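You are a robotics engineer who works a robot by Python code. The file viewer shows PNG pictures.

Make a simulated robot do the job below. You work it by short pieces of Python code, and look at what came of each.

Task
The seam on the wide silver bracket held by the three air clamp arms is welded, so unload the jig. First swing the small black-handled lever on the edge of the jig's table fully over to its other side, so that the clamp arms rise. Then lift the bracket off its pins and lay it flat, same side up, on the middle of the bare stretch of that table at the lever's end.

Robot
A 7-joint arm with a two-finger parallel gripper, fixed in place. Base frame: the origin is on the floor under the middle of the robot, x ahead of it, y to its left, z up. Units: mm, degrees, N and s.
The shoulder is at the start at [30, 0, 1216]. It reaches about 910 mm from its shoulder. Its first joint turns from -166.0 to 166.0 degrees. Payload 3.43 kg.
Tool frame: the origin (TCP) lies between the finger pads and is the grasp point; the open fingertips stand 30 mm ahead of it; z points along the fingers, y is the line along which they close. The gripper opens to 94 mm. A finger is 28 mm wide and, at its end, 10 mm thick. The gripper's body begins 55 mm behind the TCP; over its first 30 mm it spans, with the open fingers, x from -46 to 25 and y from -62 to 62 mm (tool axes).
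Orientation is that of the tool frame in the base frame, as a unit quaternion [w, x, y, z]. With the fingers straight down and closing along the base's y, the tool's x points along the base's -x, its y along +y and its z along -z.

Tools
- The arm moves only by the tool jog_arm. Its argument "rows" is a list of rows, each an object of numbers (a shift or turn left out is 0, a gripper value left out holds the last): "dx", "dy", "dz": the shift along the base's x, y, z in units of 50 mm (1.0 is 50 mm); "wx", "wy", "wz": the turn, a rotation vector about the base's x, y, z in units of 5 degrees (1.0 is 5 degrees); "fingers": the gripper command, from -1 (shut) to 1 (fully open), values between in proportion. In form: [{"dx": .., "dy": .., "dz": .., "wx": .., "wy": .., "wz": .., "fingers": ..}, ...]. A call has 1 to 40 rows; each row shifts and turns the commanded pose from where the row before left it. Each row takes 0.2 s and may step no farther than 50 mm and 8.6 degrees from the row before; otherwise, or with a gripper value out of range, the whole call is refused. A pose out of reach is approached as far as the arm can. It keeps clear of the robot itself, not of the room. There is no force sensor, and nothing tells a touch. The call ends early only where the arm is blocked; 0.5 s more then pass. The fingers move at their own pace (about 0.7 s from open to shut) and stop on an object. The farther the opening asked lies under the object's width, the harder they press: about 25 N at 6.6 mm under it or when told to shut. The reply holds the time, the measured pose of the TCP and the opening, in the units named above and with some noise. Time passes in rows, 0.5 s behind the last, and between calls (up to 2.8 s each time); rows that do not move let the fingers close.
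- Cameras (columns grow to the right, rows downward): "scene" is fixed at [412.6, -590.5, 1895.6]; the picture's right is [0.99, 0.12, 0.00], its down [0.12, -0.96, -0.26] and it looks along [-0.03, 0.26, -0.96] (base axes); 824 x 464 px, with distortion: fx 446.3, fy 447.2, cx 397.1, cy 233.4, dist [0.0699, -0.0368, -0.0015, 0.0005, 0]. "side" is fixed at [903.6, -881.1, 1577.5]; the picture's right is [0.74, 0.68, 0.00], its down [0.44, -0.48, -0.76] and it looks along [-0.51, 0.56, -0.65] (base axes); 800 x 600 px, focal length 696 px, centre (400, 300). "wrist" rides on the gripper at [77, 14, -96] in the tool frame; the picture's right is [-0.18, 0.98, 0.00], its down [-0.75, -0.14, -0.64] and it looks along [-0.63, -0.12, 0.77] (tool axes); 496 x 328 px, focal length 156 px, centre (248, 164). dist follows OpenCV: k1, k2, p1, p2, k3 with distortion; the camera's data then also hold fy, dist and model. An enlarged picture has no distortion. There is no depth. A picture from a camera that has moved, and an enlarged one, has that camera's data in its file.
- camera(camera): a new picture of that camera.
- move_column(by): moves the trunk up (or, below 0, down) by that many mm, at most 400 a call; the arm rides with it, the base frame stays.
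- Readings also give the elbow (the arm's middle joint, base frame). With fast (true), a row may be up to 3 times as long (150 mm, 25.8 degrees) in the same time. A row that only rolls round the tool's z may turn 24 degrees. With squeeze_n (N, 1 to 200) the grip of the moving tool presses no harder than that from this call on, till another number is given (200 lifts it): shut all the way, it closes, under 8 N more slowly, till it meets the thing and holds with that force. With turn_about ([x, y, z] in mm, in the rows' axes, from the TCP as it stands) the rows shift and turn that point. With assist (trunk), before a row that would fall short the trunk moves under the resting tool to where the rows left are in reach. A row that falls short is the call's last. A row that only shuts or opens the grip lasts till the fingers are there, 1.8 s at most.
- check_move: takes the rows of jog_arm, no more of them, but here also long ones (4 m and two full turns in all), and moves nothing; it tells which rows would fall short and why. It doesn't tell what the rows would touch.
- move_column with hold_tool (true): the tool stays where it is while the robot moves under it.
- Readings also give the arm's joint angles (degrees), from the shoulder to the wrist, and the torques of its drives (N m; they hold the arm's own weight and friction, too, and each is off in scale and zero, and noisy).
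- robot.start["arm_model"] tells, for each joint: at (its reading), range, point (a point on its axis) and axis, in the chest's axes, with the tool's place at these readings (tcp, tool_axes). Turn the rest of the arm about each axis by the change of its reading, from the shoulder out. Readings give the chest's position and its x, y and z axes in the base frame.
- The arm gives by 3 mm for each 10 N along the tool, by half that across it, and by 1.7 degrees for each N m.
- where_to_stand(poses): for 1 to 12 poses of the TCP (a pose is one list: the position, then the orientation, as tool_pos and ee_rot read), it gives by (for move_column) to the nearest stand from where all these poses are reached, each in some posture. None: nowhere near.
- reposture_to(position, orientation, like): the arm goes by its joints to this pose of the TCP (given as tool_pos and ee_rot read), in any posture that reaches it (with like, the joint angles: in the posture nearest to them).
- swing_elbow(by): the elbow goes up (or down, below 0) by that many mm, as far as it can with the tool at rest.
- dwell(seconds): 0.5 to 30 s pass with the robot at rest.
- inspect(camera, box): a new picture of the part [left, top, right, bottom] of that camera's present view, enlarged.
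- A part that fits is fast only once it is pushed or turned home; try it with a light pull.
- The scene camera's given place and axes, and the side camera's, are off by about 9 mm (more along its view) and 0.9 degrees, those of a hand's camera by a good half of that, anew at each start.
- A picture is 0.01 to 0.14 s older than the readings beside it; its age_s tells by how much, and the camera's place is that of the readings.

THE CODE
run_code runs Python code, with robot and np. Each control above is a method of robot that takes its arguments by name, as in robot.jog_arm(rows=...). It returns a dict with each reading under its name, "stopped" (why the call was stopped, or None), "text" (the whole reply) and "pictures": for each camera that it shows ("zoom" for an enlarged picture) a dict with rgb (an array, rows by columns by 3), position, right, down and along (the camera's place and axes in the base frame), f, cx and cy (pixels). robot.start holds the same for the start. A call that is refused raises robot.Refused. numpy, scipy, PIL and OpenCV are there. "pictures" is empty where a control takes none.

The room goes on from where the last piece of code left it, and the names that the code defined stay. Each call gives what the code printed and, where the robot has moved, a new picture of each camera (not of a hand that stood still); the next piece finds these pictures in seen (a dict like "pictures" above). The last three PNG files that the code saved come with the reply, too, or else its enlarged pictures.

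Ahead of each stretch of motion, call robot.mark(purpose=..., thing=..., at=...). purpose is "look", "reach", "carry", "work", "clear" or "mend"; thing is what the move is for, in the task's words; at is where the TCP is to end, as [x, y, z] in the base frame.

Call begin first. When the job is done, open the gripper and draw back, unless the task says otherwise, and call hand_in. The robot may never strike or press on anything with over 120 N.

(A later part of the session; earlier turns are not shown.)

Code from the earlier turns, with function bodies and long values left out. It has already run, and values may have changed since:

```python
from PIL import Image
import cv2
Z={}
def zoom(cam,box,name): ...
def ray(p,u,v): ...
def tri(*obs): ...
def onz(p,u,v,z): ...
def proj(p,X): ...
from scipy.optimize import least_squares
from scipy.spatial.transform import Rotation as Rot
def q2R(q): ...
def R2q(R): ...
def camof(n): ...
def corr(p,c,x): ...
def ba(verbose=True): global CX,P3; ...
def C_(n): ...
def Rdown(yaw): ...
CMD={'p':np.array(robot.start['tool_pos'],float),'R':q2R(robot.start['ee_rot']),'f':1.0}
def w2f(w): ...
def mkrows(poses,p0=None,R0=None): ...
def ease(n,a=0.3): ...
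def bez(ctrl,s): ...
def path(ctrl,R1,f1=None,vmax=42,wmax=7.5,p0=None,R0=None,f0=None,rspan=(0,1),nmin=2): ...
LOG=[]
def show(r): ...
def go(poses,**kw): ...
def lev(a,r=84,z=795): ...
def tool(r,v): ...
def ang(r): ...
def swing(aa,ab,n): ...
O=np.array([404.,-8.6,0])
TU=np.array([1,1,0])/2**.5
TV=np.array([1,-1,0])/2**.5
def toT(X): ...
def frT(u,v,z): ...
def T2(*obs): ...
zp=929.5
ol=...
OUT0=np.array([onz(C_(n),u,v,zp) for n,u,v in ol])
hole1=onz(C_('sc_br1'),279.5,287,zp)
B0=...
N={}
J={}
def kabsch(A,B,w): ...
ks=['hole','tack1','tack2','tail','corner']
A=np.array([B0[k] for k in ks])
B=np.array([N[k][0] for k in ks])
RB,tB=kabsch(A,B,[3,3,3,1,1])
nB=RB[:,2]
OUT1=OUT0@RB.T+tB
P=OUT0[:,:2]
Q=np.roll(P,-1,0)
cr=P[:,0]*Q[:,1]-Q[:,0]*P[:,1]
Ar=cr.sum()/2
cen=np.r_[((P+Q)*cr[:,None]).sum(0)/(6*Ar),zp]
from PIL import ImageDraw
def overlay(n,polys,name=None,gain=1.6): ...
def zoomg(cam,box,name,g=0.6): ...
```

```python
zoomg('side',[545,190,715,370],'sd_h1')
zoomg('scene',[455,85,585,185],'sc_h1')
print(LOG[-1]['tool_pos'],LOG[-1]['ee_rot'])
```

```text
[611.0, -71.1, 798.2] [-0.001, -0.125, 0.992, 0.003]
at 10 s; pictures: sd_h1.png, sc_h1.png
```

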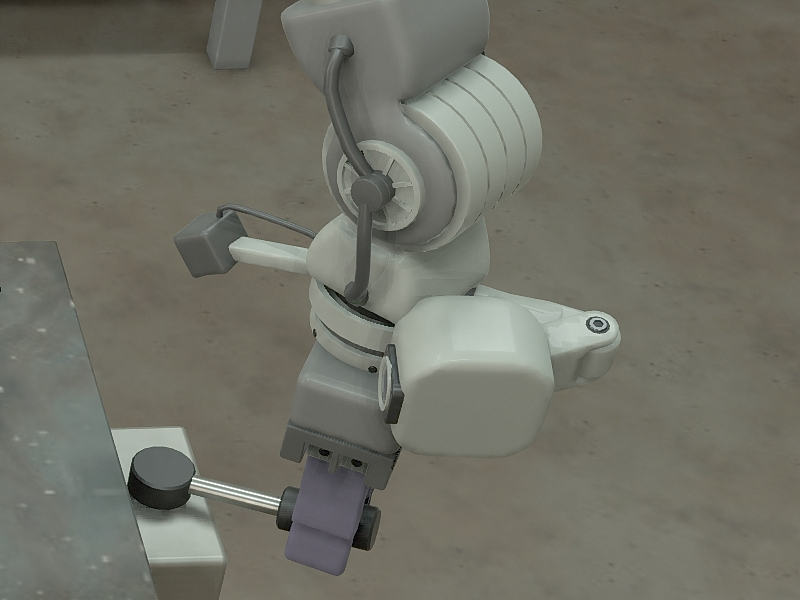

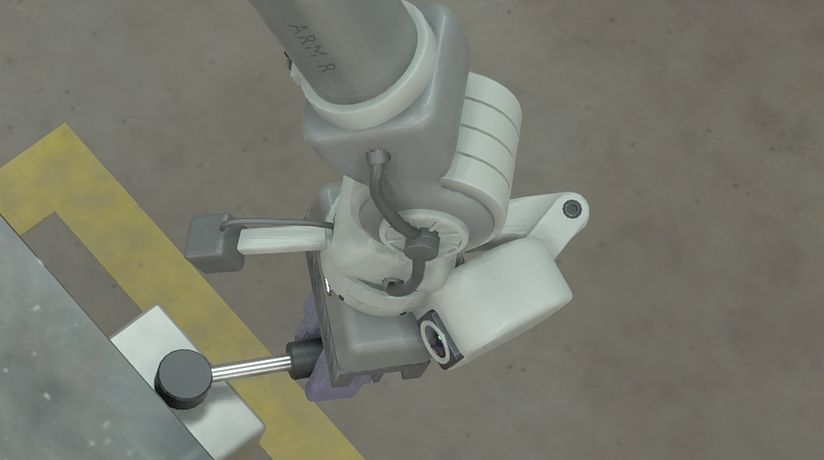

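```python
rl=LOG[-1];Rt=q2R(rl['ee_rot']);pt=np.array(rl['tool_pos'])
def TT(*obs):
    X,e=tri(*[(C_(n),u,v) for n,u,v in obs]);return (Rt.T@(X-pt)).round(0),e
print('lever bolt',TT(('sc_h1',572,209),('sd_h1',597,323)))
print('eye centre',TT(('sc_h1',435,342),('sd_h1',386,385)))
print('housing top front',TT(('sc_h1',572,297),('sd_h1',551,372)))
print('housing top front2',TT(('sc_h1',485,345),('sd_h1',415,365)))
print('housing low front',TT(('sc_h1',450,370),('sd_h1',405,445)))
print('cable hub',TT(('sc_h1',421,246),('sd_h1',370,189)))
print('cable low',TT(('sc_h1',392,287),('sd_h1',356,293)))
print('cable up',TT(('sc_h1',378,157),('sd_h1',340,46)))
print('cam corner',TT(('sc_h1',187,257),('sd_h1',176,240)))
print('cam corner2',TT(('sc_h1',240,268),('sd_h1',232,268)))
print('body corner',TT(('sc_h1',331,388),('sd_h1',281,457)))
print('body corner2',TT(('sc_h1',422,378),('sd_h1',388,489)))
print('--- posts')
for k,a,b in [
 ('w2 a',('sc_g1',339,231),('sd_g1',361,134)),('w2 b',('sc_g1',373,285),('sd_g1',352,178)),('w2 c',('sc_g1',344,307),('sd_g1',311,179)),('w2 d',('sc_g1',307,254),('sd_g1',321,134)),
 ('w2 bolt',('sc_g1',384,250),('sd_g1',387,203)),('w2 bolt2',('sc_g1',356,188),('sd_g1',420,194)),('w2 dark',('sc_g1',317,178),('sd_g1',391,134)),
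 ('w3 a',('sc_g1',186,211),('sd_g1',273,90)),('w3 b',('sc_g1',231,274),('sd_g1',263,142)),('w3 c',('sc_g1',163,326),('sd_g1',173,144)),('w3 bolt',('sc_g1',168,266),('sd_g1',218,96)),
 ('nut',('sc_g1',207,198),('sd_g1',302,88)),('cyl',('sc_g1',153,146),('sd_g1',295,38)),('blk',('sc_g1',137,43),('sd_g1',367,34)),
 ('wh a',('sc_g2',220,111),('sd_g1',237,249)),('wh b',('sc_g2',268,177),('sd_g1',221,308)),
 ('bk a',('sc_g2',291,123),('sd_g1',281,326)),('bk b',('sc_g2',393,265),('sd_g1',249,456)),('bk c',('sc_g2',319,322),('sd_g1',158,458)),('bk bolt',('sc_g2',368,186),('sd_g1',301,432)),
 ('gr a',('sc_g2',488,190),('sd_g1',370,427)),('gr b',('sc_g2',524,243),('sd_g1',359,475)),
 ('cu a',('sc_g2',555,268),('sd_g1',358,486)),('cu b',('sc_g2',594,321),('sd_g1',345,540)),('cu c',('sc_g2',523,377),('sd_g1',252,542)),
 ]:
    print(k,T2(a,b)[1:])
```

```text
lever bolt (array([ -84.,   -2., -145.]), [0.2, 0.2])
eye centre (array([ -13.,  -53., -120.]), [0.1, 0.1])
housing top front (array([ -73.,  -50., -149.]), [0.5, 0.5])
housing top front2 (array([ -24.,  -71., -150.]), [1.4, 1.4])
housing low front (array([-27., -59., -95.]), [0.8, 0.8])
cable hub (array([  15.,  -41., -206.]), [0.2, 0.2])
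cable low (array([  11.,  -33., -146.]), [0.3, 0.3])
cable up (array([  43.,  -19., -255.]), [0.5, 0.5])
cam corner (array([ 100.,   11., -112.]), [0.3, 0.3])
cam corner2 (array([  73.,    4., -110.]), [1.5, 1.5])
body corner (array([ 23., -46., -55.]), [0.2, 0.2])
body corner2 (array([-25., -47., -57.]), [0.5, 0.5])
--- posts
w2 a (array([-506. ,  228.7,  949.8]), [0.1, 0.1])
w2 b (array([-506.3,  250. ,  949.3]), [0.8, 0.8])
w2 c (array([-518.6,  250.3,  949.7]), [0.2, 0.2])
w2 d (array([-518.8,  228.5,  950.1]), [0.2, 0.2])
w2 bolt (array([-499.6,  239.4,  929.1]), [0.0, 0.0])
w2 bolt2 (array([-497. ,  211.9,  908.5]), [0.2, 0.2])
w2 dark (array([-503.9,  205.2,  929.7]), [0.0, 0.0])
w3 a (array([-544.9,  188.5,  936.4]), [0.1, 0.1])
w3 b (array([-543.9,  215.2,  936.1]), [0.8, 0.8])
w3 c (array([-572.4,  215.9,  936.9]), [0.2, 0.2])
w3 bolt (array([-558.5,  202.2,  945.6]), [0.1, 0.1])
nut (array([-535.7,  189.2,  937.4]), [0.9, 0.9])
cyl (array([-541.4,  163.9,  939.1]), [0.1, 0.1])
blk (array([-530.2,  121.1,  906.4]), [0.0, 0.0])
wh a (array([-544.9,  257.7,  927.3]), [0.0, 0.0])
wh b (array([-544.8,  283.8,  926.1]), [0.2, 0.2])
bk a (array([-532.2,  271.7,  906. ]), [0.3, 0.3])
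bk b (array([-531.7,  328.5,  905.1]), [0.2, 0.2])
bk c (array([-560.2,  328.1,  905.1]), [0.4, 0.4])
bk bolt (array([-525.2,  301.1,  886.8]), [0.7, 0.7])
gr a (array([-492.4,  329.2,  916.9]), [0.1, 0.1])
gr b (array([-492.6,  349.5,  917.1]), [0.2, 0.2])
cu a (array([-488.7,  362.3,  926. ]), [0.1, 0.1])
cu b (array([-488.8,  382.8,  925.2]), [0.4, 0.4])
cu c (array([-516. ,  382.5,  925.4]), [0.1, 0.1])
at 10 s; pictures: none, as the robot has not moved
```

```python
print('armL top',T2(('sc_f0',76,346),('sd_br',76,70))[1:], 'c2',toT(onz(C_('sc_b2'),345,209,809.3)))
print('grey bolt',toT(onz(C_('sc_g2'),503,162,900)))
print('cuR base',[toT(onz(C_('sc_f1'),u,v,821)).round(0) for u,v in [(599,55),(684,160),(565,255),(483,147)]])
print('R clamp bolts',T2(('sc_f2',640,105),('sd_f1',546,441))[1:],T2(('sc_f2',528,196),('sd_f1',324,447))[1:])
MT=np.array([TU,TV,[0,0,1]])   # base->T (improper, used only for points)
def toTs(X): return (np.asarray(X)-O)@MT.T
OBS={'w2':(-519,-506,228,250.5,950),'w2b':(-506,-499,234,245,934),'dark':(-519,-497,200,224,936),'w3':(-573,-537,180,216,946),'cyl':(-553,-530,135,195,945),
'blk':(-565,-523,115,180,907),'white':(-574,-545,257,284,927.5),'black':(-560,-532,264,329,906),'blackb':(-532,-525,296,306,892),
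'grey':(-492.5,-472,329,350,917),'greyb':(-488,-477,321,329,903),'cuM':(-516,-488.7,362,383,926),'cuMp':(-519,-485,352,386,912),'rodM':(-515,-498,410,427,927),
'pinb':(-512,-484,433,462,920),'pinb2':(-504,-492,441,453,942),'cuL':(-606,-575,320,355,926),'armM':(-521,-493,420,480,1106),'clampM':(-545,-470,490,560,1000),
'armR':(-391,-367,422,490,1090),'clampR':(-414,-344,470,540,1000),'cylR':(-403,-355,525,590,960),'cylM':(-531,-483,555,620,960),'rodR':(-387.5,-370,374.5,392,926),'cuR':(-353,-317,338,373,926),'cuRb':(-363,-307,332,385,821)}
def boxpts(x0,x1,y0,y1,z0,z1,s=4):
    xs=np.linspace(x0,x1,max(2,int((x1-x0)/s)+1));ys=np.linspace(y0,y1,max(2,int((y1-y0)/s)+1));zs=np.linspace(z0,z1,max(2,int((z1-z0)/s)+1))
    g=np.array(np.meshgrid(xs,ys,zs)).reshape(3,-1).T
    m=(g[:,0]==x0)|(g[:,0]==x1)|(g[:,1]==y0)|(g[:,1]==y1)|(g[:,2]==z0)|(g[:,2]==z1)
    return g[m]
def hand(w):
    h=w/2
    return {'fl':np.vstack([boxpts(-14,14,h,h+10,8,30,3),boxpts(-14,14,h,h+16,-55,8,3)]),'fu':np.vstack([boxpts(-14,14,-h-10,-h,8,30,3),boxpts(-14,14,-h-16,-h,-55,8,3)]),
     'body':boxpts(-25,25,-47,47,-110,-55),'hous':boxpts(-85,-10,-75,-15,-155,-80,6),'lev':boxpts(-95,-30,-15,15,-150,-105,6),'cam':boxpts(40,105,-2,30,-124,-86,5),'wrist':boxpts(-42,42,-42,42,-250,-110,7)}
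def dbox(P,b):
    d=np.stack([np.maximum(b[0]-P[:,0],P[:,0]-b[1]),np.maximum(b[2]-P[:,1],P[:,1]-b[3]),P[:,2]-b[4]],1)
    return np.linalg.norm(np.maximum(d,0),axis=1)+np.minimum(d.max(1),0)
def clear(parts,p,R,top=3,obs=None):
    out=[]
    for k,Pn in parts.items():
        Q=toTs(Pn@R.T+p)
        for n,b in (obs or OBS).items(): out.append((round(float(dbox(Q,b).min()),1),k,n))
    return sorted(out)[:top]
eu=RB@TU;ev=RB@TV
def flat2now(u,v,dz=-1.5): return RB@frT(u,v,zp+dz)+tB
def grasp(u,v,th):
    z=np.cos(np.radians(th))*ev+np.sin(np.radians(th))*eu;y=-nB;x=np.cross(y,z)
    return flat2now(u,v),np.array([x,y,z]).T
H20=hand(20)
for th in (0,10,70,80,90,100):
    for u,v in ([(-490,300),(-480,300)] if th<40 else [(-525,300),(-525,304),(-518,300),(-518,304)]):
        p,R=grasp(u,v,th);print(th,u,v,clear(H20,p,R,4))
```

```text
armL top (array([-662.5,  335.4, 1049.9]), [4.2, 4.2]) c2 [ -1.6936622  645.22810242 809.3       ]
grey bolt [-484.74947632  323.53372842  900.        ]
cuR base [array([-306.,  329.,  821.]), array([-305.,  382.,  821.]), array([-364.,  382.,  821.]), array([-364.,  329.,  821.])]
R clamp bolts (array([-350.7,  488.8,  967.6]), [1.3, 1.3]) (array([-408.7,  488.9,  969. ]), [1.0, 1.0])
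0 -490 300 [(-1.8, 'cam', 'dark'), (3.3, 'fl', 'grey'), (8.8, 'cam', 'w2'), (9.7, 'fl', 'greyb')]
0 -480 300 [(-1.8, 'cam', 'dark'), (8.8, 'cam', 'w2'), (10.4, 'fl', 'grey'), (14.9, 'cam', 'w2b')]
10 -490 300 [(-4.4, 'cam', 'w2'), (-2.5, 'cam', 'dark'), (2.8, 'wrist', 'dark'), (3.0, 'cam', 'w2b')]
10 -480 300 [(-5.2, 'cam', 'w2'), (-2.5, 'cam', 'dark'), (1.3, 'cam', 'w2b'), (9.9, 'wrist', 'dark')]
70 -525 300 [(-1.8, 'fl', 'greyb'), (1.6, 'fl', 'grey'), (3.3, 'body', 'w2'), (6.2, 'body', 'white')]
70 -525 304 [(-4.0, 'fl', 'greyb'), (-1.2, 'fl', 'grey'), (6.1, 'body', 'white'), (6.8, 'body', 'w2')]
70 -518 300 [(-0.9, 'fl', 'greyb'), (0.8, 'body', 'w2'), (3.9, 'fl', 'grey'), (6.0, 'body', 'white')]
70 -518 304 [(-3.7, 'fl', 'greyb'), (0.8, 'fl', 'grey'), (4.7, 'body', 'w2'), (6.2, 'body', 'white')]
80 -525 300 [(-0.6, 'fl', 'greyb'), (4.9, 'fl', 'grey'), (6.2, 'body', 'white'), (12.7, 'fu', 'grey')]
80 -525 304 [(-3.9, 'fl', 'greyb'), (1.0, 'fl', 'grey'), (6.2, 'body', 'white'), (11.5, 'fu', 'grey')]
80 -518 300 [(0.3, 'fl', 'greyb'), (6.1, 'fl', 'grey'), (6.3, 'body', 'white'), (12.4, 'body', 'black')]
80 -518 304 [(-2.9, 'fl', 'greyb'), (2.3, 'fl', 'grey'), (6.2, 'body', 'white'), (11.8, 'fu', 'grey')]
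90 -525 300 [(0.0, 'fl', 'greyb'), (6.2, 'fl', 'grey'), (6.4, 'body', 'white'), (12.5, 'fu', 'grey')]
90 -525 304 [(-3.2, 'fl', 'greyb'), (2.3, 'fl', 'grey'), (6.4, 'body', 'white'), (11.4, 'fu', 'grey')]
90 -518 300 [(0.0, 'fl', 'greyb'), (6.1, 'body', 'white'), (6.2, 'fl', 'grey'), (9.2, 'body', 'black')]
90 -518 304 [(-3.3, 'fl', 'greyb'), (2.3, 'fl', 'grey'), (6.1, 'body', 'white'), (8.8, 'body', 'black')]
100 -525 300 [(-0.2, 'fl', 'greyb'), (4.5, 'fl', 'grey'), (6.0, 'body', 'white'), (9.2, 'cam', 'armM')]
100 -525 304 [(-3.1, 'fl', 'greyb'), (0.5, 'fl', 'grey'), (7.3, 'body', 'white'), (9.8, 'cam', 'armM')]
100 -518 300 [(-1.2, 'fl', 'greyb'), (3.4, 'fl', 'grey'), (4.3, 'cam', 'armM'), (5.5, 'body', 'black')]
100 -518 304 [(-3.8, 'fl', 'greyb'), (-0.5, 'fl', 'grey'), (4.9, 'cam', 'armM'), (6.0, 'body', 'black')]
at 10 s; pictures: none, as the robot has not moved
```

```python
ribL=np.array([toT(onz(C_('sc_br1'),u,v,931))[:2] for u,v in [(407,127),(385,172),(374,215),(376,260),(392,310),(428,362),(498,432)]])
ribR=np.array([toT(onz(C_('sc_br1'),u,v,931))[:2] for u,v in [(450,145),(428,190),(422,220),(428,255),(452,298),(500,352),(590,432)]])
print(ribL.round(0).tolist(),ribR.round(0).tolist())
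OF=toTs(OUT0)[:,:2].astype(np.float32);RIB=np.vstack([ribL,ribR[::-1]]).astype(np.float32)
OBS['dark']=(-519,-503.5,204,224,936);OBS['darkb']=(-504,-497,207,217,914)
def patch(u,v,th):
    zt=np.array([np.sin(np.radians(th)),np.cos(np.radians(th))]);xt=np.array([-zt[1],zt[0]])
    pts=[np.array([u,v])+a*xt+b*zt for a in np.arange(-13,14,2) for b in np.arange(-53,30,2)]
    ins=np.array([cv2.pointPolygonTest(OF,(float(a),float(b)),False)>0 for a,b in pts])
    rib=sum(cv2.pointPolygonTest(RIB,(float(a),float(b)),True)>-2 for a,b in pts)
    return np.array(pts)[ins],rib
H14=hand(14)
res=[]
for th in range(-10,101,10):
    best=[]
    for u in range(-530,-465,8):
        for v in range(290,320,4):
            Pp,rib=patch(u,v,th)
            if rib>0 or len(Pp)*4<700: continue
            p,R=grasp(u,v,th);c=clear(H14,p,R,3)
            best.append((c[0][0],u,v,len(Pp)*4,c))
    best.sort(reverse=True)
    for b in best[:3]: print(th,b)
```

```text
[[-428.0, 285.0], [-447.0, 295.0], [-462.0, 308.0], [-473.0, 324.0], [-480.0, 345.0], [-481.0, 373.0], [-474.0, 415.0]] [[-417.0, 304.0], [-437.0, 314.0], [-447.0, 322.0], [-454.0, 336.0], [-456.0, 357.0], [-453.0, 389.0], [-442.0, 439.0]]
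-10 (10.3, -482, 290, 908, [(10.3, 'fl', 'grey'), (13.5, 'cam', 'dark'), (14.7, 'fl', 'greyb')])
-10 (5.6, -490, 290, 892, [(5.6, 'fl', 'grey'), (9.1, 'fl', 'greyb'), (12.1, 'cam', 'dark')])
-10 (3.4, -490, 294, 1008, [(3.4, 'fl', 'grey'), (8.4, 'fl', 'greyb'), (8.5, 'cam', 'dark')])
0 (3.3, -490, 290, 896, [(3.3, 'cam', 'dark'), (7.2, 'fl', 'grey'), (12.1, 'fl', 'greyb')])
0 (2.5, -490, 294, 1008, [(2.5, 'cam', 'dark'), (6.4, 'fl', 'grey'), (11.8, 'fl', 'greyb')])
0 (1.9, -498, 290, 896, [(1.9, 'fl', 'grey'), (3.7, 'cam', 'dark'), (6.5, 'fl', 'greyb')])
10 (1.7, -498, 290, 884, [(1.7, 'cam', 'dark'), (4.9, 'fl', 'grey'), (5.2, 'cam', 'w2')])
10 (1.5, -490, 290, 892, [(1.5, 'cam', 'dark'), (3.9, 'cam', 'w2'), (10.6, 'fl', 'grey')])
10 (1.3, -498, 294, 996, [(1.3, 'cam', 'dark'), (1.6, 'cam', 'w2'), (4.3, 'fl', 'grey')])
20 (-4.2, -498, 290, 888, [(-4.2, 'cam', 'w2'), (-1.7, 'body', 'darkb'), (-0.7, 'body', 'w2b')])
20 (-4.2, -506, 290, 884, [(-4.2, 'body', 'dark'), (-3.5, 'body', 'w2b'), (-2.3, 'cam', 'w2')])
20 (-5.1, -506, 294, 1000, [(-5.1, 'cam', 'w2'), (-4.9, 'body', 'dark'), (-3.0, 'body', 'w2b')])
30 (-6.1, -506, 314, 1652, [(-6.1, 'body', 'w2'), (-5.6, 'wrist', 'dark'), (-5.3, 'fl', 'grey')])
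30 (-6.4, -514, 314, 1616, [(-6.4, 'fl', 'grey'), (-6.3, 'body', 'w2'), (-6.0, 'wrist', 'dark')])
30 (-6.5, -522, 294, 992, [(-6.5, 'body', 'dark'), (-6.1, 'body', 'w2'), (-4.8, 'fl', 'grey')])
40 (-6.4, -506, 314, 1728, [(-6.4, 'wrist', 'dark'), (-6.1, 'body', 'w2'), (-5.7, 'wrist', 'w2')])
40 (-6.5, -506, 294, 1032, [(-6.5, 'body', 'w2'), (-6.4, 'body', 'dark'), (-3.6, 'wrist', 'dark')])
40 (-6.8, -498, 298, 1184, [(-6.8, 'body', 'dark'), (-6.1, 'wrist', 'dark'), (-6.0, 'body', 'w2')])
50 (-5.7, -522, 298, 1124, [(-5.7, 'body', 'w2'), (-2.6, 'body', 'w2b'), (-1.8, 'body', 'dark')])
50 (-5.8, -522, 294, 1008, [(-5.8, 'body', 'w2'), (-4.3, 'body', 'dark'), (-3.1, 'body', 'w2b')])
50 (-6.0, -506, 310, 1672, [(-6.0, 'body', 'w2'), (-5.2, 'wrist', 'dark'), (-4.7, 'wrist', 'w2')])
60 (-4.2, -530, 302, 1068, [(-4.2, 'body', 'w2'), (-2.8, 'fl', 'grey'), (-1.1, 'fl', 'greyb')])
60 (-4.3, -522, 306, 1316, [(-4.3, 'body', 'w2'), (-3.3, 'fl', 'greyb'), (-2.7, 'fl', 'grey')])
60 (-4.5, -514, 310, 1564, [(-4.5, 'body', 'w2'), (-3.6, 'fl', 'grey'), (-3.4, 'fl', 'greyb')])
70 (0.2, -522, 298, 1152, [(0.2, 'body', 'w2'), (0.4, 'fl', 'greyb'), (5.0, 'fl', 'grey')])
70 (-0.1, -530, 298, 988, [(-0.1, 'fl', 'greyb'), (2.3, 'fl', 'grey'), (3.1, 'body', 'w2')])
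70 (-0.1, -530, 294, 872, [(-0.1, 'body', 'w2'), (1.9, 'fl', 'greyb'), (6.0, 'body', 'white')])
80 (6.2, -514, 294, 1072, [(6.2, 'body', 'white'), (6.6, 'fl', 'greyb'), (8.6, 'body', 'w2')])
80 (6.1, -506, 294, 1196, [(6.1, 'body', 'white'), (7.1, 'body', 'w2'), (7.4, 'body', 'black')])
80 (6.0, -522, 290, 752, [(6.0, 'body', 'w2'), (6.0, 'body', 'white'), (9.2, 'fl', 'greyb')])
90 (6.0, -490, 290, 1304, [(6.0, 'body', 'white'), (6.4, 'body', 'black'), (7.5, 'body', 'grey')])
90 (6.0, -498, 290, 1144, [(6.0, 'body', 'white'), (6.3, 'body', 'black'), (9.5, 'fl', 'greyb')])
90 (6.0, -514, 290, 876, [(6.0, 'body', 'white'), (7.5, 'body', 'black'), (9.5, 'fl', 'greyb')])
100 (5.0, -522, 294, 864, [(5.0, 'fl', 'greyb'), (6.2, 'body', 'white'), (6.5, 'cam', 'armM')])
100 (4.5, -514, 290, 840, [(4.5, 'body', 'black'), (5.3, 'cam', 'armM'), (6.1, 'body', 'white')])
100 (4.1, -506, 290, 1012, [(4.1, 'cam', 'armM'), (4.2, 'body', 'black'), (6.1, 'fl', 'greyb')])
at 10 s; pictures: none, as the robot has not moved
```

```python
AM=robot.start['arm_model'];q0=np.array(AM['at']);RNG=np.array(AM['range'])
def fk(q,chest=np.array([0.3,1.0,1216.7]),allp=False):
    R=np.eye(3);t=np.zeros(3);pts=[]
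    for i in range(7):
        a=np.array(AM['axis'][i]);p=np.array(AM['point'][i])
        pts.append(R@p+t+chest)
        Ri=Rot.from_rotvec(a/np.linalg.norm(a)*np.radians(q[i]-q0[i])).as_matrix()
        t=R@(p-Ri@p)+t;R=R@Ri
    P=R@np.array(AM['tcp'])+t+chest;Rt=R@np.array(AM['tool_axes']).T
    return (P,Rt,pts) if allp else (P,Rt)
print(fk(LOG[-1]['joint angles'])[0],LOG[-1]['tool_pos'])
def ik(P,R,qi,w=0.02):
    def f(q):
        p,r=fk(q);return np.r_[p-P,np.degrees(Rot.from_matrix(r@R.T).as_rotvec())*3,(q-qi)*w]
    s=least_squares(f,np.clip(qi,RNG[:,0]+1,RNG[:,1]-1),bounds=(RNG[:,0],RNG[:,1]));return s.x,np.abs(s.fun[:6]).max()
pg,Rg=grasp(-510,298,82)
print(pg,toT(pg),Rg.round(3),R2q(Rg))
ppre=pg-Rg[:,2]*85
rv=Rot.from_matrix(Rg@CMD['R'].T).as_rotvec();print(np.degrees(rv),np.degrees(np.linalg.norm(rv)))
up=lev(14.6,z=880)
pa=path([up],Rdown(14.6),vmax=35)
pb=path([up+[0,0,160],np.array([330,-400,1130]),ppre-Rg[:,2]*110,ppre],Rg,p0=up,R0=Rdown(14.6),rspan=(0,0.85))
q=np.array(LOG[-1]['joint angles'],float)
for P,R,_ in pa+pb+[(pg,Rg,None)]:
    q,e=ik(P,R,q);print(P.round(0),q.round(0),round(e,1),fk(q,allp=True)[2][3].round(0))
print(len(pa+pb))
print(robot.check_move(rows=mkrows(pa+pb+[(pg,Rg,None)]))['text'])
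```

```text
[610.63566599 -70.41944052 799.60325082] [611.0, -71.1, 798.2]
[ 302.14970144 -548.37113947  906.41596608] [-453.69486979  309.65679623  906.41596608] [[ 0.492 -0.623  0.608]
 [-0.87  -0.349  0.347]
 [-0.004 -0.7   -0.714]] [np.float64(-0.32781180553401496), np.float64(0.7991453386205574), np.float64(-0.46715289534234306), np.float64(0.18887646832474828)]
[-20.37840904 -46.98053804 100.31650834] 112.63148918190275
[612. -73. 812.] [  8.  76.   2.  69.  -3.  35. -18.] 0.0 [ 389.  -50. 1270.]
[612. -72. 838.] [  8.  72.   2.  72.  -3.  36. -19.] 0.0 [ 385.  -50. 1293.]
[612. -71. 865.] [  8.  69.   2.  74.  -3.  37. -19.] 0.0 [ 379.  -49. 1315.]
[611. -71. 880.] [  8.  67.   2.  75.  -4.  38. -19.] 0.0 [ 376.  -49. 1326.]
[611. -71. 889.] [  9.  65.   3.  77.  -4.  37. -20.] 0.0 [ 373.  -49. 1335.]
[609. -74. 903.] [  9.  63.   3.  79.  -5.  36. -22.] 0.0 [ 367.  -50. 1349.]
[604. -80. 921.] [ 10.  60.   3.  83.  -6.  34. -25.] 0.0 [ 359.  -54. 1369.]
[595. -91. 942.] [ 12.  56.   4.  88.  -8.  32. -28.] 0.0 [ 345.  -61. 1392.]
[ 580. -108.  964.] [ 15.  51.   5.  93. -10.  28. -33.] 0.0 [ 327.  -74. 1417.]
[ 561. -131.  985.] [ 20.  46.   8. 100. -12.  24. -40.] 0.0 [ 304.  -92. 1441.]
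[ 538. -159. 1003.] [ 27.  42.  11. 105. -15.  20. -48.] 0.0 [ 276. -115. 1462.]
[ 514. -188. 1018.] [ 36.  39.  16. 110. -17.  16. -57.] 0.0 [ 245. -143. 1476.]
[ 490. -217. 1031.] [ 48.  38.  23. 114. -20.  14. -67.] 0.0 [ 209. -173. 1484.]
[ 466. -248. 1041.] [ 61.  38.  32. 116. -23.  13. -77.] 0.0 [ 169. -206. 1485.]
[ 441. -279. 1049.] [ 74.  40.  41. 117. -26.  14. -88.] 0.0 [ 123. -238. 1478.]
[ 417. -310. 1055.] [  87.   44.   49.  116.  -28.   17. -100.] 0.0 [  74. -268. 1461.]
[ 392. -342. 1059.] [  97.   50.   56.  114.  -30.   22. -111.] 0.0 [  25. -292. 1436.]
[ 368. -374. 1061.] [ 105.   56.   62.  111.  -31.   28. -123.] 0.0 [ -19. -309. 1405.]
[ 344. -406. 1061.] [ 111.   63.   66.  105.  -32.   36. -135.] 0.0 [ -54. -321. 1370.]
[ 320. -438. 1060.] [ 114.   69.   69.   99.  -32.   44. -147.] 0.0 [ -77. -328. 1336.]
[ 297. -471. 1055.] [ 115.   74.   71.   91.  -32.   53. -158.] 0.0 [ -89. -334. 1303.]
[ 275. -504. 1047.] [ 115.   79.   73.   81.  -32.   62. -170.] 0.0 [ -88. -341. 1273.]
[ 256. -533. 1036.] [ 114.   89.   83.   71.  -43.   74. -172.] 0.0 [ -85. -347. 1217.]
[ 243. -558. 1022.] [ 112.   97.   94.   63.  -54.   83. -172.] 0.0 [ -71. -348. 1173.]
[ 236. -575. 1005.] [ 107.  108.  114.   55.  -74.   94. -172.] 0.1 [ -40. -345. 1121.]
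[ 239. -582.  986.] [ 102.  115.  130.   53.  -90.  100. -172.] 3.2 [ -12. -339. 1087.]
[ 245. -580.  974.] [ 102.  116.  129.   53.  -90.   99. -172.] 4.3 [ -10. -337. 1081.]
[ 250. -578.  967.] [ 102.  116.  129.   53.  -90.   98. -172.] 4.2 [  -9. -336. 1078.]
[ 302. -548.  906.] [ 101.  118.  116.   55.  -84.   87. -172.] 2.2 [ 1.000e+00 -3.290e+02  1.061e+03]
28
would fall short: row 26, 27, 28, 29 (row 26: joint 7 at its end (1 is at the shoulder); short by 6.0 mm and 0.0 degrees; another posture of the arm reaches the last pose; with assist the robot looks for a place from which the rows are in reach)
at 10 s; pictures: scene, wrist, side
```

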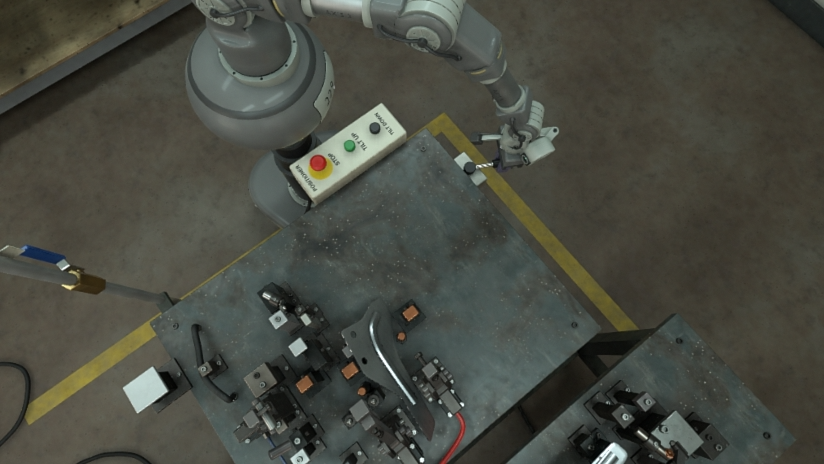

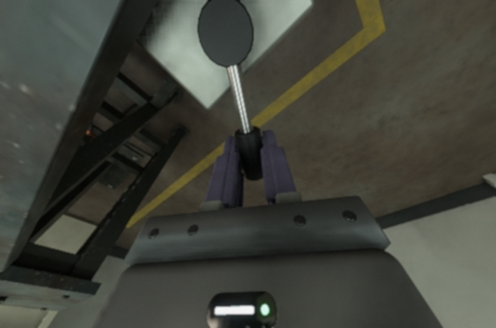

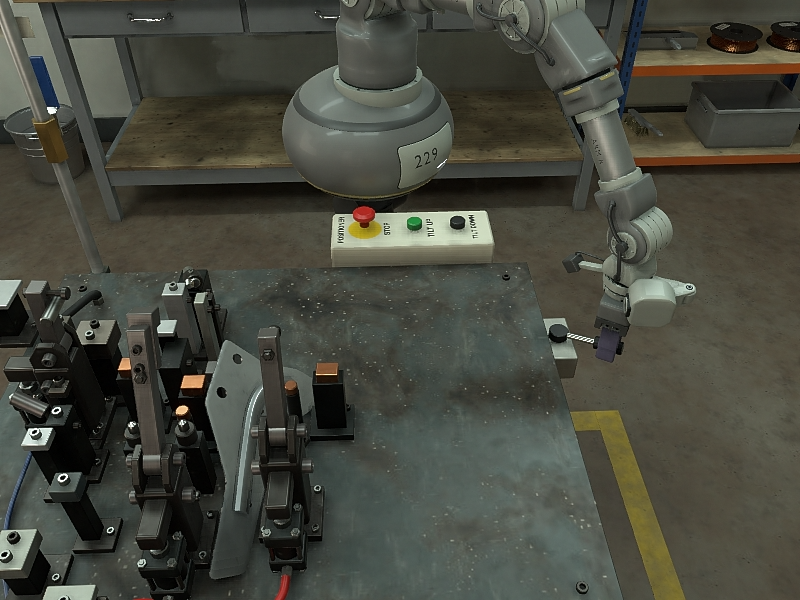

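```python
rng=np.random.default_rng(0)
def sols(P,R,n=60):
    out=[]
    for _ in range(n):
        qi=rng.uniform(RNG[:,0],RNG[:,1]);q,e=ik(P,R,qi,0.003)
        if e<0.3:
            el=fk(q,allp=True)[2][3]
            if el[2]>1180: out.append((q.round(0).tolist(),el.round(0).tolist()))
    return sorted(out)
for s in sols(pg,Rg,70): print(s)
```

```text
([-119.0, -84.0, 143.0, 54.0, -99.0, -86.0, -49.0], [188.0, -329.0, 1225.0])
([-119.0, -84.0, 143.0, 54.0, -99.0, -86.0, -49.0], [188.0, -329.0, 1225.0])
([-119.0, -84.0, 143.0, 54.0, 82.0, 86.0, 131.0], [188.0, -329.0, 1225.0])
([-119.0, -84.0, 144.0, 54.0, -100.0, -86.0, -49.0], [186.0, -330.0, 1227.0])
([-118.0, -83.0, 147.0, 54.0, 77.0, 84.0, 131.0], [181.0, -332.0, 1231.0])
([-118.0, -83.0, 147.0, 54.0, 77.0, 84.0, 131.0], [181.0, -332.0, 1231.0])
([-118.0, -83.0, 147.0, 54.0, 77.0, 84.0, 131.0], [181.0, -332.0, 1231.0])
([-118.0, -83.0, 147.0, 54.0, 77.0, 84.0, 131.0], [181.0, -332.0, 1231.0])
([-118.0, -83.0, 147.0, 54.0, 77.0, 84.0, 131.0], [181.0, -332.0, 1231.0])
([-118.0, -83.0, 147.0, 54.0, 77.0, 84.0, 131.0], [181.0, -332.0, 1231.0])
([-88.0, -84.0, -143.0, 54.0, 4.0, 63.0, 157.0], [37.0, -365.0, 1225.0])
([54.0, 91.0, -57.0, 54.0, 101.0, 97.0, 131.0], [216.0, -313.0, 1191.0])
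([54.0, 92.0, -59.0, 54.0, 103.0, 97.0, 131.0], [218.0, -312.0, 1187.0])
([64.0, 82.0, -28.0, 54.0, -107.0, -82.0, -48.0], [172.0, -336.0, 1236.0])
([67.0, 81.0, -23.0, 54.0, -113.0, -79.0, -47.0], [161.0, -340.0, 1242.0])
([67.0, 81.0, -22.0, 54.0, -113.0, -79.0, -47.0], [161.0, -340.0, 1242.0])
([69.0, 80.0, -18.0, 54.0, 63.0, 77.0, 134.0], [151.0, -343.0, 1246.0])
([70.0, 79.0, -14.0, 54.0, -120.0, -76.0, -45.0], [144.0, -345.0, 1248.0])
([70.0, 80.0, -15.0, 54.0, 60.0, 76.0, 135.0], [146.0, -345.0, 1247.0])
([73.0, 79.0, -9.0, 54.0, 55.0, 74.0, 136.0], [134.0, -349.0, 1250.0])
([74.0, 79.0, -7.0, 54.0, -128.0, -73.0, -43.0], [129.0, -350.0, 1251.0])
([75.0, 79.0, -3.0, 54.0, 48.0, 71.0, 138.0], [120.0, -352.0, 1252.0])
([78.0, 79.0, 3.0, 54.0, 43.0, 70.0, 140.0], [109.0, -355.0, 1252.0])
([79.0, 79.0, 4.0, 54.0, 41.0, 69.0, 141.0], [105.0, -356.0, 1251.0])
([79.0, 79.0, 5.0, 54.0, 40.0, 69.0, 141.0], [103.0, -356.0, 1251.0])
([83.0, 80.0, 15.0, 54.0, -150.0, -66.0, -35.0], [82.0, -360.0, 1247.0])
([85.0, 80.0, 18.0, 54.0, 26.0, 65.0, 147.0], [76.0, -361.0, 1246.0])
([88.0, 81.0, 26.0, 54.0, -163.0, -64.0, -29.0], [58.0, -363.0, 1238.0])
([88.0, 81.0, 26.0, 54.0, -162.0, -64.0, -30.0], [60.0, -363.0, 1239.0])
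([88.0, 81.0, 26.0, 54.0, 17.0, 64.0, 151.0], [59.0, -363.0, 1239.0])
([89.0, 82.0, 27.0, 54.0, -164.0, -64.0, -29.0], [57.0, -364.0, 1238.0])
([91.0, 83.0, 33.0, 54.0, 10.0, 63.0, 154.0], [46.0, -365.0, 1232.0])
([91.0, 83.0, 34.0, 54.0, 8.0, 63.0, 155.0], [43.0, -365.0, 1229.0])
([94.0, 86.0, 43.0, 54.0, -2.0, 63.0, 160.0], [27.0, -365.0, 1217.0])
at 10 s; pictures: none, as the robot has not moved
```

```python
def Rz(a): return Rot.from_euler('z',a,degrees=True).as_matrix()
ZT=809.3;TH=3.0
ax=np.cross(nB,[0,0,1]);tilt0=np.degrees(np.arcsin(np.linalg.norm(ax)));ax/=np.linalg.norm(ax)
def plate_pose(psi,alpha,mid=(-155,322)):
    # pose (R,t) of the plate (from its start coordinates), foot on the table, so that laid flat its middle is at mid
    Rf=Rz(psi)@Rot.from_rotvec(ax*np.radians(tilt0)).as_matrix()@RB
    tf=frT(mid[0],mid[1],ZT+TH)-Rf@CEN
    a=Rz(psi)@ax;dn=Rz(psi)@np.r_[nB[:2],0];dn/=np.linalg.norm(dn)
    Pf=OUT0@Rf.T+tf;f=Pf[np.argmax(Pf@dn)].copy();f[2]=ZT
    Ra=Rot.from_rotvec(-a*np.radians(alpha)).as_matrix()
    return Ra@Rf,Ra@(tf-f)+f
CEN=frT(-458.7,400,zp)
Rrel=RB.T@Rg;prel=RB.T@(pg-tB)
for psi in (7,-5,-20,-35):
    Rp,tp=plate_pose(psi,45.5);P=Rp@prel+tp;R=Rp@Rrel
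    print('psi',psi,toT(P).round(0),'flat u range',toTs(OUT0@plate_pose(psi,0)[0].T+plate_pose(psi,0)[1])[:,0].round(0)[[0,1,2,3,4,13,16,24,27,28]])
    P2=P-np.r_[R[:2,2],0]/np.linalg.norm(R[:2,2])*95;P2[2]=865
    for qi in ([70,80,-15,54,60,76,135],[70,80,-15,54,-120,-76,-45]):
        q=np.array(qi,float)
        for s in np.linspace(0.1,1,6):
            q,e=ik(pg*(1-s)+P*s,Rot.from_rotvec(Rot.from_matrix(R@Rg.T).as_rotvec()*s).as_matrix()@Rg,q)
        q2,e2=ik(P2,R,q)
        print('  ',q.round(0),round(e,1),fk(q,allp=True)[2][3].round(0),q2.round(0),round(e2,1))
    print('  clear',clear(hand(60),P2,R))
```

```text
psi 7 [-165.  226.  905.] flat u range [ -82.  -79.  -76.  -75.  -77. -111. -151. -229. -235. -234.]
   [ 49.  61.  -2. 100.  76.  48. 115.] 0.0 [ 249. -256. 1358.] [ 58.  68.  -6.  96.  71.  54. 110.] 0.0
   [  50.   61.   -2.  100. -104.  -48.  -65.] 0.0 [ 248. -257. 1358.] [  58.   68.   -6.   96. -109.  -54.  -70.] 0.0
  clear [(30.4, 'cam', 'cuR'), (71.3, 'wrist', 'w2'), (71.6, 'cam', 'rodR')]
psi -5 [-145.  226.  905.] flat u range [ -56.  -53.  -54.  -56.  -60. -144. -188. -225. -212. -209.]
   [ 49.  60.   2. 107.  92.  41. 110.] 0.0 [ 249. -250. 1369.] [ 58.  65.  -3. 107.  89.  47. 102.] 0.0
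   [ 49.  60.   2. 107. -88. -41. -70.] 0.0 [ 248. -250. 1369.] [ 58.  65.  -3. 107. -91. -47. -78.] 0.0
  clear [(67.1, 'cam', 'cuR'), (105.6, 'wrist', 'dark'), (108.7, 'cam', 'cuRb')]
psi -20 [-120.  232.  905.] flat u range [ -29.  -27.  -32.  -39.  -45. -186. -232. -216. -179. -175.]
   [ 43.  58.   1. 113. 119.  39. 101.] 0.0 [ 271. -223. 1377.] [ 50.  63.  -4. 119. 118.  48.  91.] 0.0
   [ 43.  58.   1. 113. -61. -39. -79.] 0.0 [ 271. -223. 1377.] [ 50.  63.  -4. 119. -62. -48. -89.] 0.0
  clear [(110.1, 'cam', 'cuR'), (143.9, 'cam', 'cuRb'), (150.9, 'cam', 'darkb')]
psi -35 [-98. 244. 905.] flat u range [ -10.  -10.  -19.  -30.  -38. -226. -271. -203. -145. -140.]
   [ 33.  58.  -3. 115. 144.  39. 100.] 0.0 [ 305. -178. 1379.] [ 37.  63.  -7. 125. 145.  55.  91.] 0.0
   [ 33.  58.  -3. 115. -36. -40. -80.] 0.0 [ 305. -178. 1379.] [ 37.  63.  -7. 125. -35. -55. -89.] 0.0
  clear [(151.0, 'cam', 'cuR'), (177.8, 'cam', 'cuRb'), (196.0, 'cam', 'darkb')]
at 10 s; pictures: none, as the robot has not moved
```

```python
zoomg('scene',[215,360,335,464],'sc_g3')
zoomg('side',[0,265,140,405],'sd_g3')
```

```text
at 10 s; pictures: sc_g3.png, sd_g3.png
```

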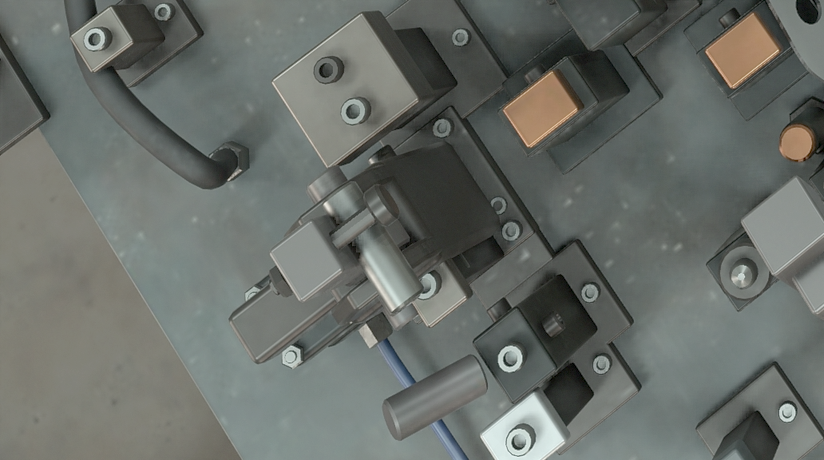

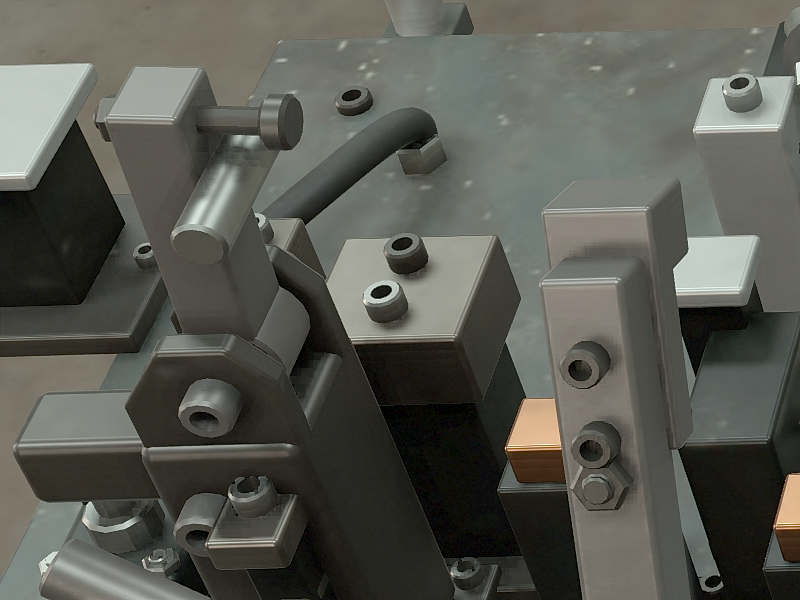

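```python
print('armL top',T2(('sc_g3',307,259),('sd_g3',158,92))[1:],'screw',T2(('sc_g3',384,203),('sd_g3',288,122))[1:],'cyl end',T2(('sc_g3',407,298),('sd_g3',197,244))[1:],'blk',T2(('sc_g3',378,11),('sd_g3',499,237))[1:],T2(('sc_g3',420,99),('sd_g3',456,338))[1:])
```

```text
armL top (array([-663. ,  337.7, 1058.7]), [0.3, 0.3]) screw (array([-632.1,  337.8, 1046.9]), [0.5, 0.5]) cyl end (array([-648.8,  371.4, 1033.2]), [0.4, 0.4]) blk (array([-623.9,  259.2,  931.7]), [1.9, 1.9]) (array([-629. ,  301.2,  927.8]), [0.0, 0.0])
at 10 s; pictures: none, as the robot has not moved
```

```python
OBS.update({'armL':(-690,-651,326,350,1062),'screwL':(-660,-629,328,348,1057),'cylL':(-657,-640,305,372,1042),'clampL':(-780,-660,303,373,995),'blkL':(-672,-625,259,302,937)})
def plate_pts(s=4):
    lo=OF.min(0);hi=OF.max(0)
    g=[frT(u,v,zp-1.5) for u in np.arange(lo[0],hi[0],s) for v in np.arange(lo[1],hi[1],s) if cv2.pointPolygonTest(OF,(float(u),float(v)),False)>0]
    e=[a+(b-a)*t-[0,0,1.5] for a,b in zip(OUT0,np.roll(OUT0,-1,0)) for t in np.linspace(0,1,max(2,int(np.linalg.norm(b-a)/3)))]
    return np.array(g+e)
PL=plate_pts()
from scipy.spatial import cKDTree
treeP=cKDTree(PL@RB.T+tB)
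pg,Rg=grasp(-510,298,82);ppre=pg-Rg[:,2]*70
# orientation: yaw the long way round, tilt near the end
Rtilt=Rot.align_vectors([Rg[:,2]],[[0,0,-1]])[0]
Rd=Rtilt.inv().as_matrix()@Rg;yawg=np.degrees(np.arctan2(-Rd[1,0],-Rd[0,0]));print('yaw',yawg)
yawg-=360
def sm(x): x=np.clip(x,0,1);return x*x*(3-2*x)
def way(n):
    p0=lev(14.6,z=797)
    ctrl=[lev(14.6,z=850),lev(14.6,z=1050),np.array([480,-250,1150.]),frT(-440,200,1120),frT(-480,275,1080),ppre]
    ss=np.linspace(0,1,401);pts=np.array([bez(ctrl,s) for s in ss]);L=np.r_[0,np.cumsum(np.linalg.norm(np.diff(pts,axis=0),axis=1))]
    out=[(lev(14.6,z=797),Rdown(14.6),w2f(44)),(lev(14.6,z=797),Rdown(14.6),None),(lev(14.6,z=797),Rdown(14.6),None),(lev(14.6,z=803),Rdown(14.6),None),(lev(14.6,z=820),Rdown(14.6),None),(lev(14.6,z=842),Rdown(14.6),None)]
    nr=n-3
    er=np.r_[ease(nr,0.06),np.ones(3)]
    t=np.linspace(0,1,401);v=np.minimum(1,(1-t)/0.25+0.2);s=np.r_[0,np.cumsum((v[1:]+v[:-1])/2)];s/=s[-1]
    ep=np.interp(np.arange(1,n+1)/n,t,s)
    for e,k in zip(ep,er):
        P=np.array([np.interp(e*L[-1],L,pts[:,i]) for i in range(3)])
        R=Rot.from_rotvec(Rtilt.as_rotvec()*sm((k-0.15)/0.85)).as_matrix()@Rdown(14.6+(yawg-14.6)*k)
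        out.append((P,R,w2f(44+(16-44)*sm((e-0.2)/0.4))))
    return out
W=way(37)
rows=mkrows(W)
print(len(rows),max(np.linalg.norm([r['dx'],r['dy'],r['dz']])*50 for r in rows),max(np.linalg.norm([r['wx'],r['wy'],r['wz']])*5 for r in rows))
q=np.array(LOG[-1]['joint angles'],float);H16=hand(16)
for i,(P,R,f) in enumerate(W+[(pg-Rg[:,2]*d,Rg,None) for d in (50,30,15,0)]):
    q,e=ik(P,R,q)
    dp=min(treeP.query(v@R.T+P)[0].min() for v in H16.values())
    if i%2==0 or i>34: print(i,toT(P).round(0),q.round(0),round(e,1),clear(H16,P,R,2),round(dp,1))
print(robot.check_move(rows=mkrows(W[5:]))['text'])
```

```text
yaw 119.38182314934178
43 31.818745065086524 8.208321479247628
0 [103. 191. 797.] [  8.  78.   2.  67.  -4.  35. -19.] 0.0 [(376.8, 'cam', 'cuRb'), (382.6, 'body', 'cuRb')] 402.5
2 [103. 191. 797.] [  8.  78.   2.  67.  -4.  35. -19.] 0.0 [(376.8, 'cam', 'cuRb'), (382.6, 'body', 'cuRb')] 402.5
4 [103. 191. 820.] [  8.  75.   2.  70.  -4.  35. -19.] 0.0 [(381.3, 'cam', 'cuRb'), (383.4, 'cam', 'cuR')] 406.7
6 [101. 191. 874.] [  8.  67.   2.  75.  -3.  38. -17.] 0.0 [(388.7, 'cam', 'cuR'), (388.9, 'wrist', 'cuR')] 424.3
8 [ 90. 192. 920.] [ 7. 61. -1. 79.  2. 40. -6.] 0.0 [(376.2, 'hous', 'cuR'), (382.9, 'body', 'cuR')] 434.2
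10 [ 69. 195. 962.] [ 7. 55. -5. 84.  6. 41.  4.] 0.0 [(357.6, 'hous', 'cuR'), (373.9, 'body', 'cuR')] 429.6
12 [ 38. 198. 998.] [ 7. 49. -9. 89. 10. 42. 14.] 0.0 [(335.3, 'hous', 'cuR'), (354.1, 'body', 'cuR')] 415.3
14 [   0.  201. 1028.] [  8.  44. -12.  94.  15.  42.  22.] 0.0 [(299.8, 'hous', 'cuR'), (317.3, 'hous', 'armR')] 390.7
16 [ -41.  204. 1051.] [ 11.  40. -15.  99.  20.  42.  29.] 0.0 [(273.8, 'hous', 'cuR'), (278.0, 'hous', 'armR')] 365.8
18 [ -85.  207. 1069.] [ 15.  36. -17. 103.  25.  41.  34.] 0.0 [(256.0, 'hous', 'armR'), (260.5, 'hous', 'cuR')] 341.8
20 [-131.  211. 1082.] [ 21.  33. -18. 106.  32.  42.  38.] 0.0 [(226.9, 'lev', 'armR'), (234.7, 'hous', 'armR')] 316.7
22 [-177.  214. 1092.] [ 27.  32. -20. 107.  39.  44.  41.] 0.0 [(202.2, 'lev', 'armR'), (220.5, 'fl', 'cuR')] 297.8
24 [-225.  219. 1097.] [ 33.  32. -21. 107.  45.  49.  45.] 0.0 [(194.0, 'fl', 'cuR'), (198.2, 'body', 'armR')] 272.5
26 [-272.  224. 1099.] [ 40.  34. -23. 105.  50.  55.  51.] 0.0 [(174.5, 'body', 'armR'), (175.3, 'fl', 'cuR')] 245.1
28 [-319.  230. 1097.] [ 46.  38. -25. 101.  54.  62.  59.] 0.0 [(161.5, 'body', 'armR'), (165.6, 'fl', 'cuR')] 209.0
30 [-366.  237. 1090.] [ 52.  43. -26.  95.  57.  69.  70.] 0.0 [(149.7, 'body', 'armR'), (156.2, 'fl', 'armR')] 172.8
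32 [-410.  248. 1077.] [ 57.  49. -27.  87.  59.  76.  82.] 0.0 [(125.4, 'cam', 'armM'), (130.8, 'fl', 'w2')] 138.0
34 [-450.  261. 1056.] [ 62.  57. -27.  78.  62.  82.  97.] 0.0 [(75.7, 'cam', 'armM'), (90.6, 'fl', 'w2')] 103.2
35 [-467.  269. 1041.] [ 64.  61. -27.  72.  63.  84. 105.] 0.0 [(62.5, 'cam', 'armM'), (71.0, 'fl', 'w2')] 84.5
36 [-479.  276. 1024.] [ 66.  65. -27.  67.  64.  85. 113.] 0.0 [(54.7, 'fl', 'w2'), (58.2, 'wrist', 'screwL')] 66.2
37 [-487.  283. 1009.] [ 67.  68. -28.  63.  66.  86. 122.] 0.0 [(38.0, 'cam', 'screwL'), (39.2, 'wrist', 'screwL')] 49.7
38 [-492.  288.  994.] [ 68.  71. -28.  59.  67.  87. 129.] 0.0 [(13.4, 'cam', 'screwL'), (27.4, 'wrist', 'cylL')] 36.0
39 [-496.  291.  981.] [ 68.  74. -28.  57.  67.  87. 133.] 0.0 [(4.7, 'cam', 'screwL'), (13.1, 'cam', 'cylL')] 26.2
40 [-498.  294.  971.] [ 69.  75. -27.  54.  67.  87. 133.] 0.0 [(3.5, 'cam', 'screwL'), (7.0, 'wrist', 'cylL')] 19.7
41 [-500.  296.  962.] [ 69.  77. -27.  53.  67.  87. 134.] 0.0 [(2.1, 'cam', 'screwL'), (4.2, 'wrist', 'cylL')] 14.8
42 [-501.  297.  956.] [ 70.  78. -27.  52.  68.  87. 134.] 0.0 [(2.2, 'cam', 'screwL'), (2.8, 'wrist', 'cylL')] 13.4
43 [-487.  300.  942.] [ 68.  79. -27.  53.  68.  85. 133.] 0.0 [(2.8, 'wrist', 'cylL'), (7.1, 'fl', 'greyb')] 8.0
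44 [-474.  304.  928.] [ 67.  80. -26.  53.  69.  83. 133.] 0.0 [(3.0, 'wrist', 'cylL'), (3.2, 'fl', 'greyb')] 8.0
45 [-464.  307.  917.] [ 66.  80. -26.  54.  69.  82. 133.] 0.0 [(2.8, 'wrist', 'cylL'), (3.2, 'fl', 'greyb')] 8.0
46 [-454.  310.  906.] [ 66.  81. -25.  54.  70.  81. 133.] 0.0 [(2.8, 'wrist', 'cylL'), (3.2, 'fl', 'greyb')] 8.0
every row is in reach
at 10 s; pictures: scene, wrist, side
```

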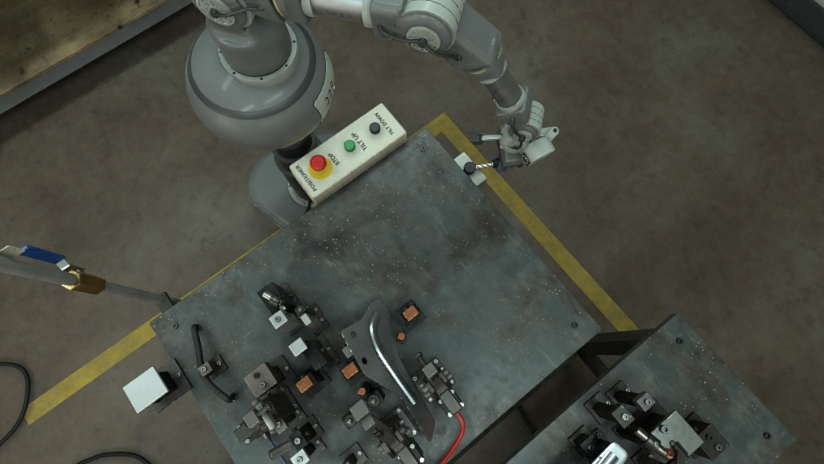

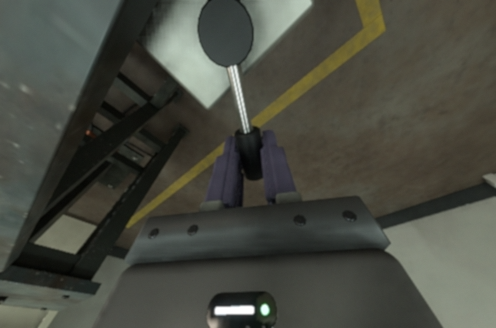

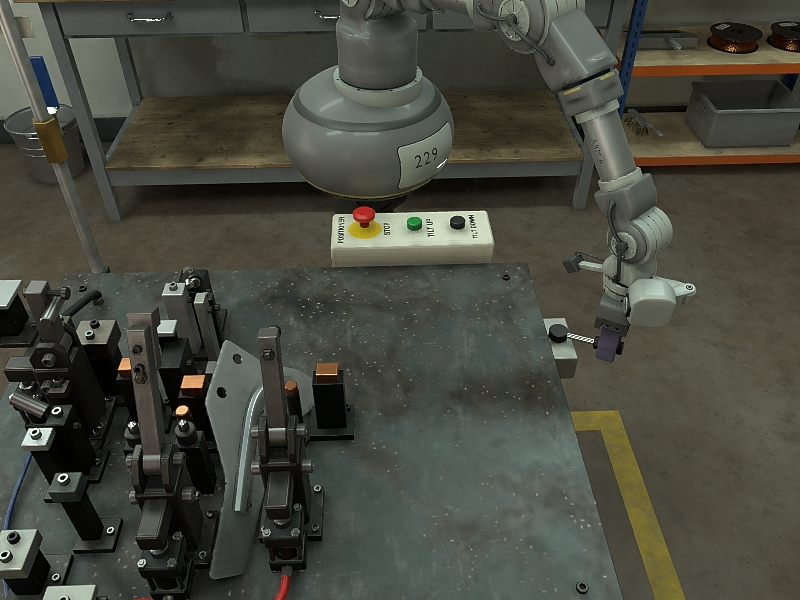

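```python
print(toT(onz(C_('sc_g3'),340,195,1036)))
OBS['cylL']=(-657,-640,316,372,1042)
def cylpts(r,z0,z1,s=6):
    return np.array([[r*np.cos(a),r*np.sin(a),z] for a in np.linspace(0,2*np.pi,int(2*np.pi*r/s),endpoint=False) for z in np.linspace(z0,z1,int(abs(z1-z0)/s)+1)])
def sph(r,c):
    g=rng.normal(size=(900,3));return g/np.linalg.norm(g,axis=1)[:,None]*r+c
_h=hand
def hand(w):
    H=_h(w);H['wrist']=np.vstack([cylpts(44,-190,-110),sph(58,np.array([0,0,-205]))]);return H
H16=hand(16)
for th in (78,82):
  pg,Rg=grasp(-510,298,th)
  for a,b in [(66,0),(66,10),(66,20),(55,28),(45,28),(35,28),(45,14),(30,14),(30,5),(15,5),(0,0)]:
    P=pg-Rg[:,2]*a-Rg[:,0]*b
    print(th,a,b,clear(H16,P,Rg,4))
```

```text
[-647.67232912  324.05803111 1036.        ]
78 66 0 [(0.3, 'cam', 'screwL'), (8.2, 'cam', 'cylL'), (18.8, 'fl', 'grey'), (19.7, 'fl', 'w2')]
78 66 10 [(0.3, 'cam', 'screwL'), (9.8, 'fl', 'w2'), (11.3, 'cam', 'cylL'), (20.3, 'fl', 'w2b')]
78 66 20 [(0.8, 'fl', 'w2'), (3.5, 'cam', 'screwL'), (10.9, 'fl', 'w2b'), (14.5, 'cam', 'cylL')]
78 55 28 [(-3.4, 'fl', 'w2'), (3.8, 'fl', 'w2b'), (7.5, 'body', 'w3'), (13.2, 'cam', 'screwL')]
78 45 28 [(-3.9, 'fl', 'w2'), (3.6, 'fl', 'w2b'), (6.0, 'body', 'w2'), (7.4, 'body', 'w3')]
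78 35 28 [(-4.1, 'fl', 'w2'), (-1.9, 'body', 'w2'), (3.7, 'fl', 'w2b'), (7.5, 'body', 'w3')]
78 45 14 [(5.9, 'fl', 'w2'), (9.6, 'body', 'w2'), (15.4, 'cam', 'screwL'), (16.4, 'body', 'white')]
78 30 14 [(-3.4, 'body', 'w2'), (6.6, 'fl', 'w2'), (7.1, 'body', 'white'), (15.6, 'body', 'w2b')]
78 30 5 [(3.7, 'body', 'w2'), (7.1, 'body', 'white'), (8.8, 'fl', 'greyb'), (14.6, 'fl', 'grey')]
78 15 5 [(3.8, 'body', 'w2'), (6.3, 'body', 'white'), (8.7, 'fl', 'greyb'), (13.7, 'body', 'w2b')]
78 0 0 [(3.5, 'fl', 'greyb'), (6.1, 'body', 'white'), (8.1, 'body', 'black'), (8.7, 'body', 'w2')]
82 66 0 [(4.5, 'cam', 'screwL'), (9.2, 'cam', 'cylL'), (16.1, 'fl', 'grey'), (19.3, 'fl', 'greyb')]
82 66 10 [(4.5, 'cam', 'screwL'), (11.9, 'cam', 'cylL'), (15.9, 'fl', 'w2'), (24.4, 'fl', 'greyb')]
82 66 20 [(4.5, 'cam', 'screwL'), (6.1, 'fl', 'w2'), (14.6, 'cam', 'cylL'), (15.3, 'fl', 'w2b')]
82 55 28 [(-1.0, 'fl', 'w2'), (7.9, 'fl', 'w2b'), (13.1, 'cam', 'screwL'), (14.6, 'body', 'w3')]
82 45 28 [(-1.1, 'fl', 'w2'), (7.9, 'fl', 'w2b'), (11.3, 'body', 'w2'), (14.4, 'body', 'w3')]
82 35 28 [(-0.9, 'fl', 'w2'), (2.3, 'body', 'w2'), (7.9, 'fl', 'w2b'), (10.2, 'body', 'white')]
82 45 14 [(11.9, 'fl', 'w2'), (13.8, 'body', 'w2'), (17.4, 'body', 'white'), (17.7, 'fl', 'greyb')]
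82 30 14 [(0.8, 'body', 'w2'), (7.0, 'body', 'white'), (11.9, 'fl', 'w2'), (17.2, 'fl', 'greyb')]
82 30 5 [(6.9, 'body', 'white'), (8.2, 'fl', 'greyb'), (9.7, 'body', 'w2'), (11.8, 'wrist', 'cylL')]
82 15 5 [(6.1, 'body', 'white'), (8.2, 'fl', 'greyb'), (9.7, 'body', 'w2'), (10.5, 'wrist', 'cylL')]
82 0 0 [(3.2, 'fl', 'greyb'), (6.0, 'body', 'white'), (7.0, 'body', 'black'), (8.0, 'wrist', 'cylL')]
at 10 s; pictures: none, as the robot has not moved
```

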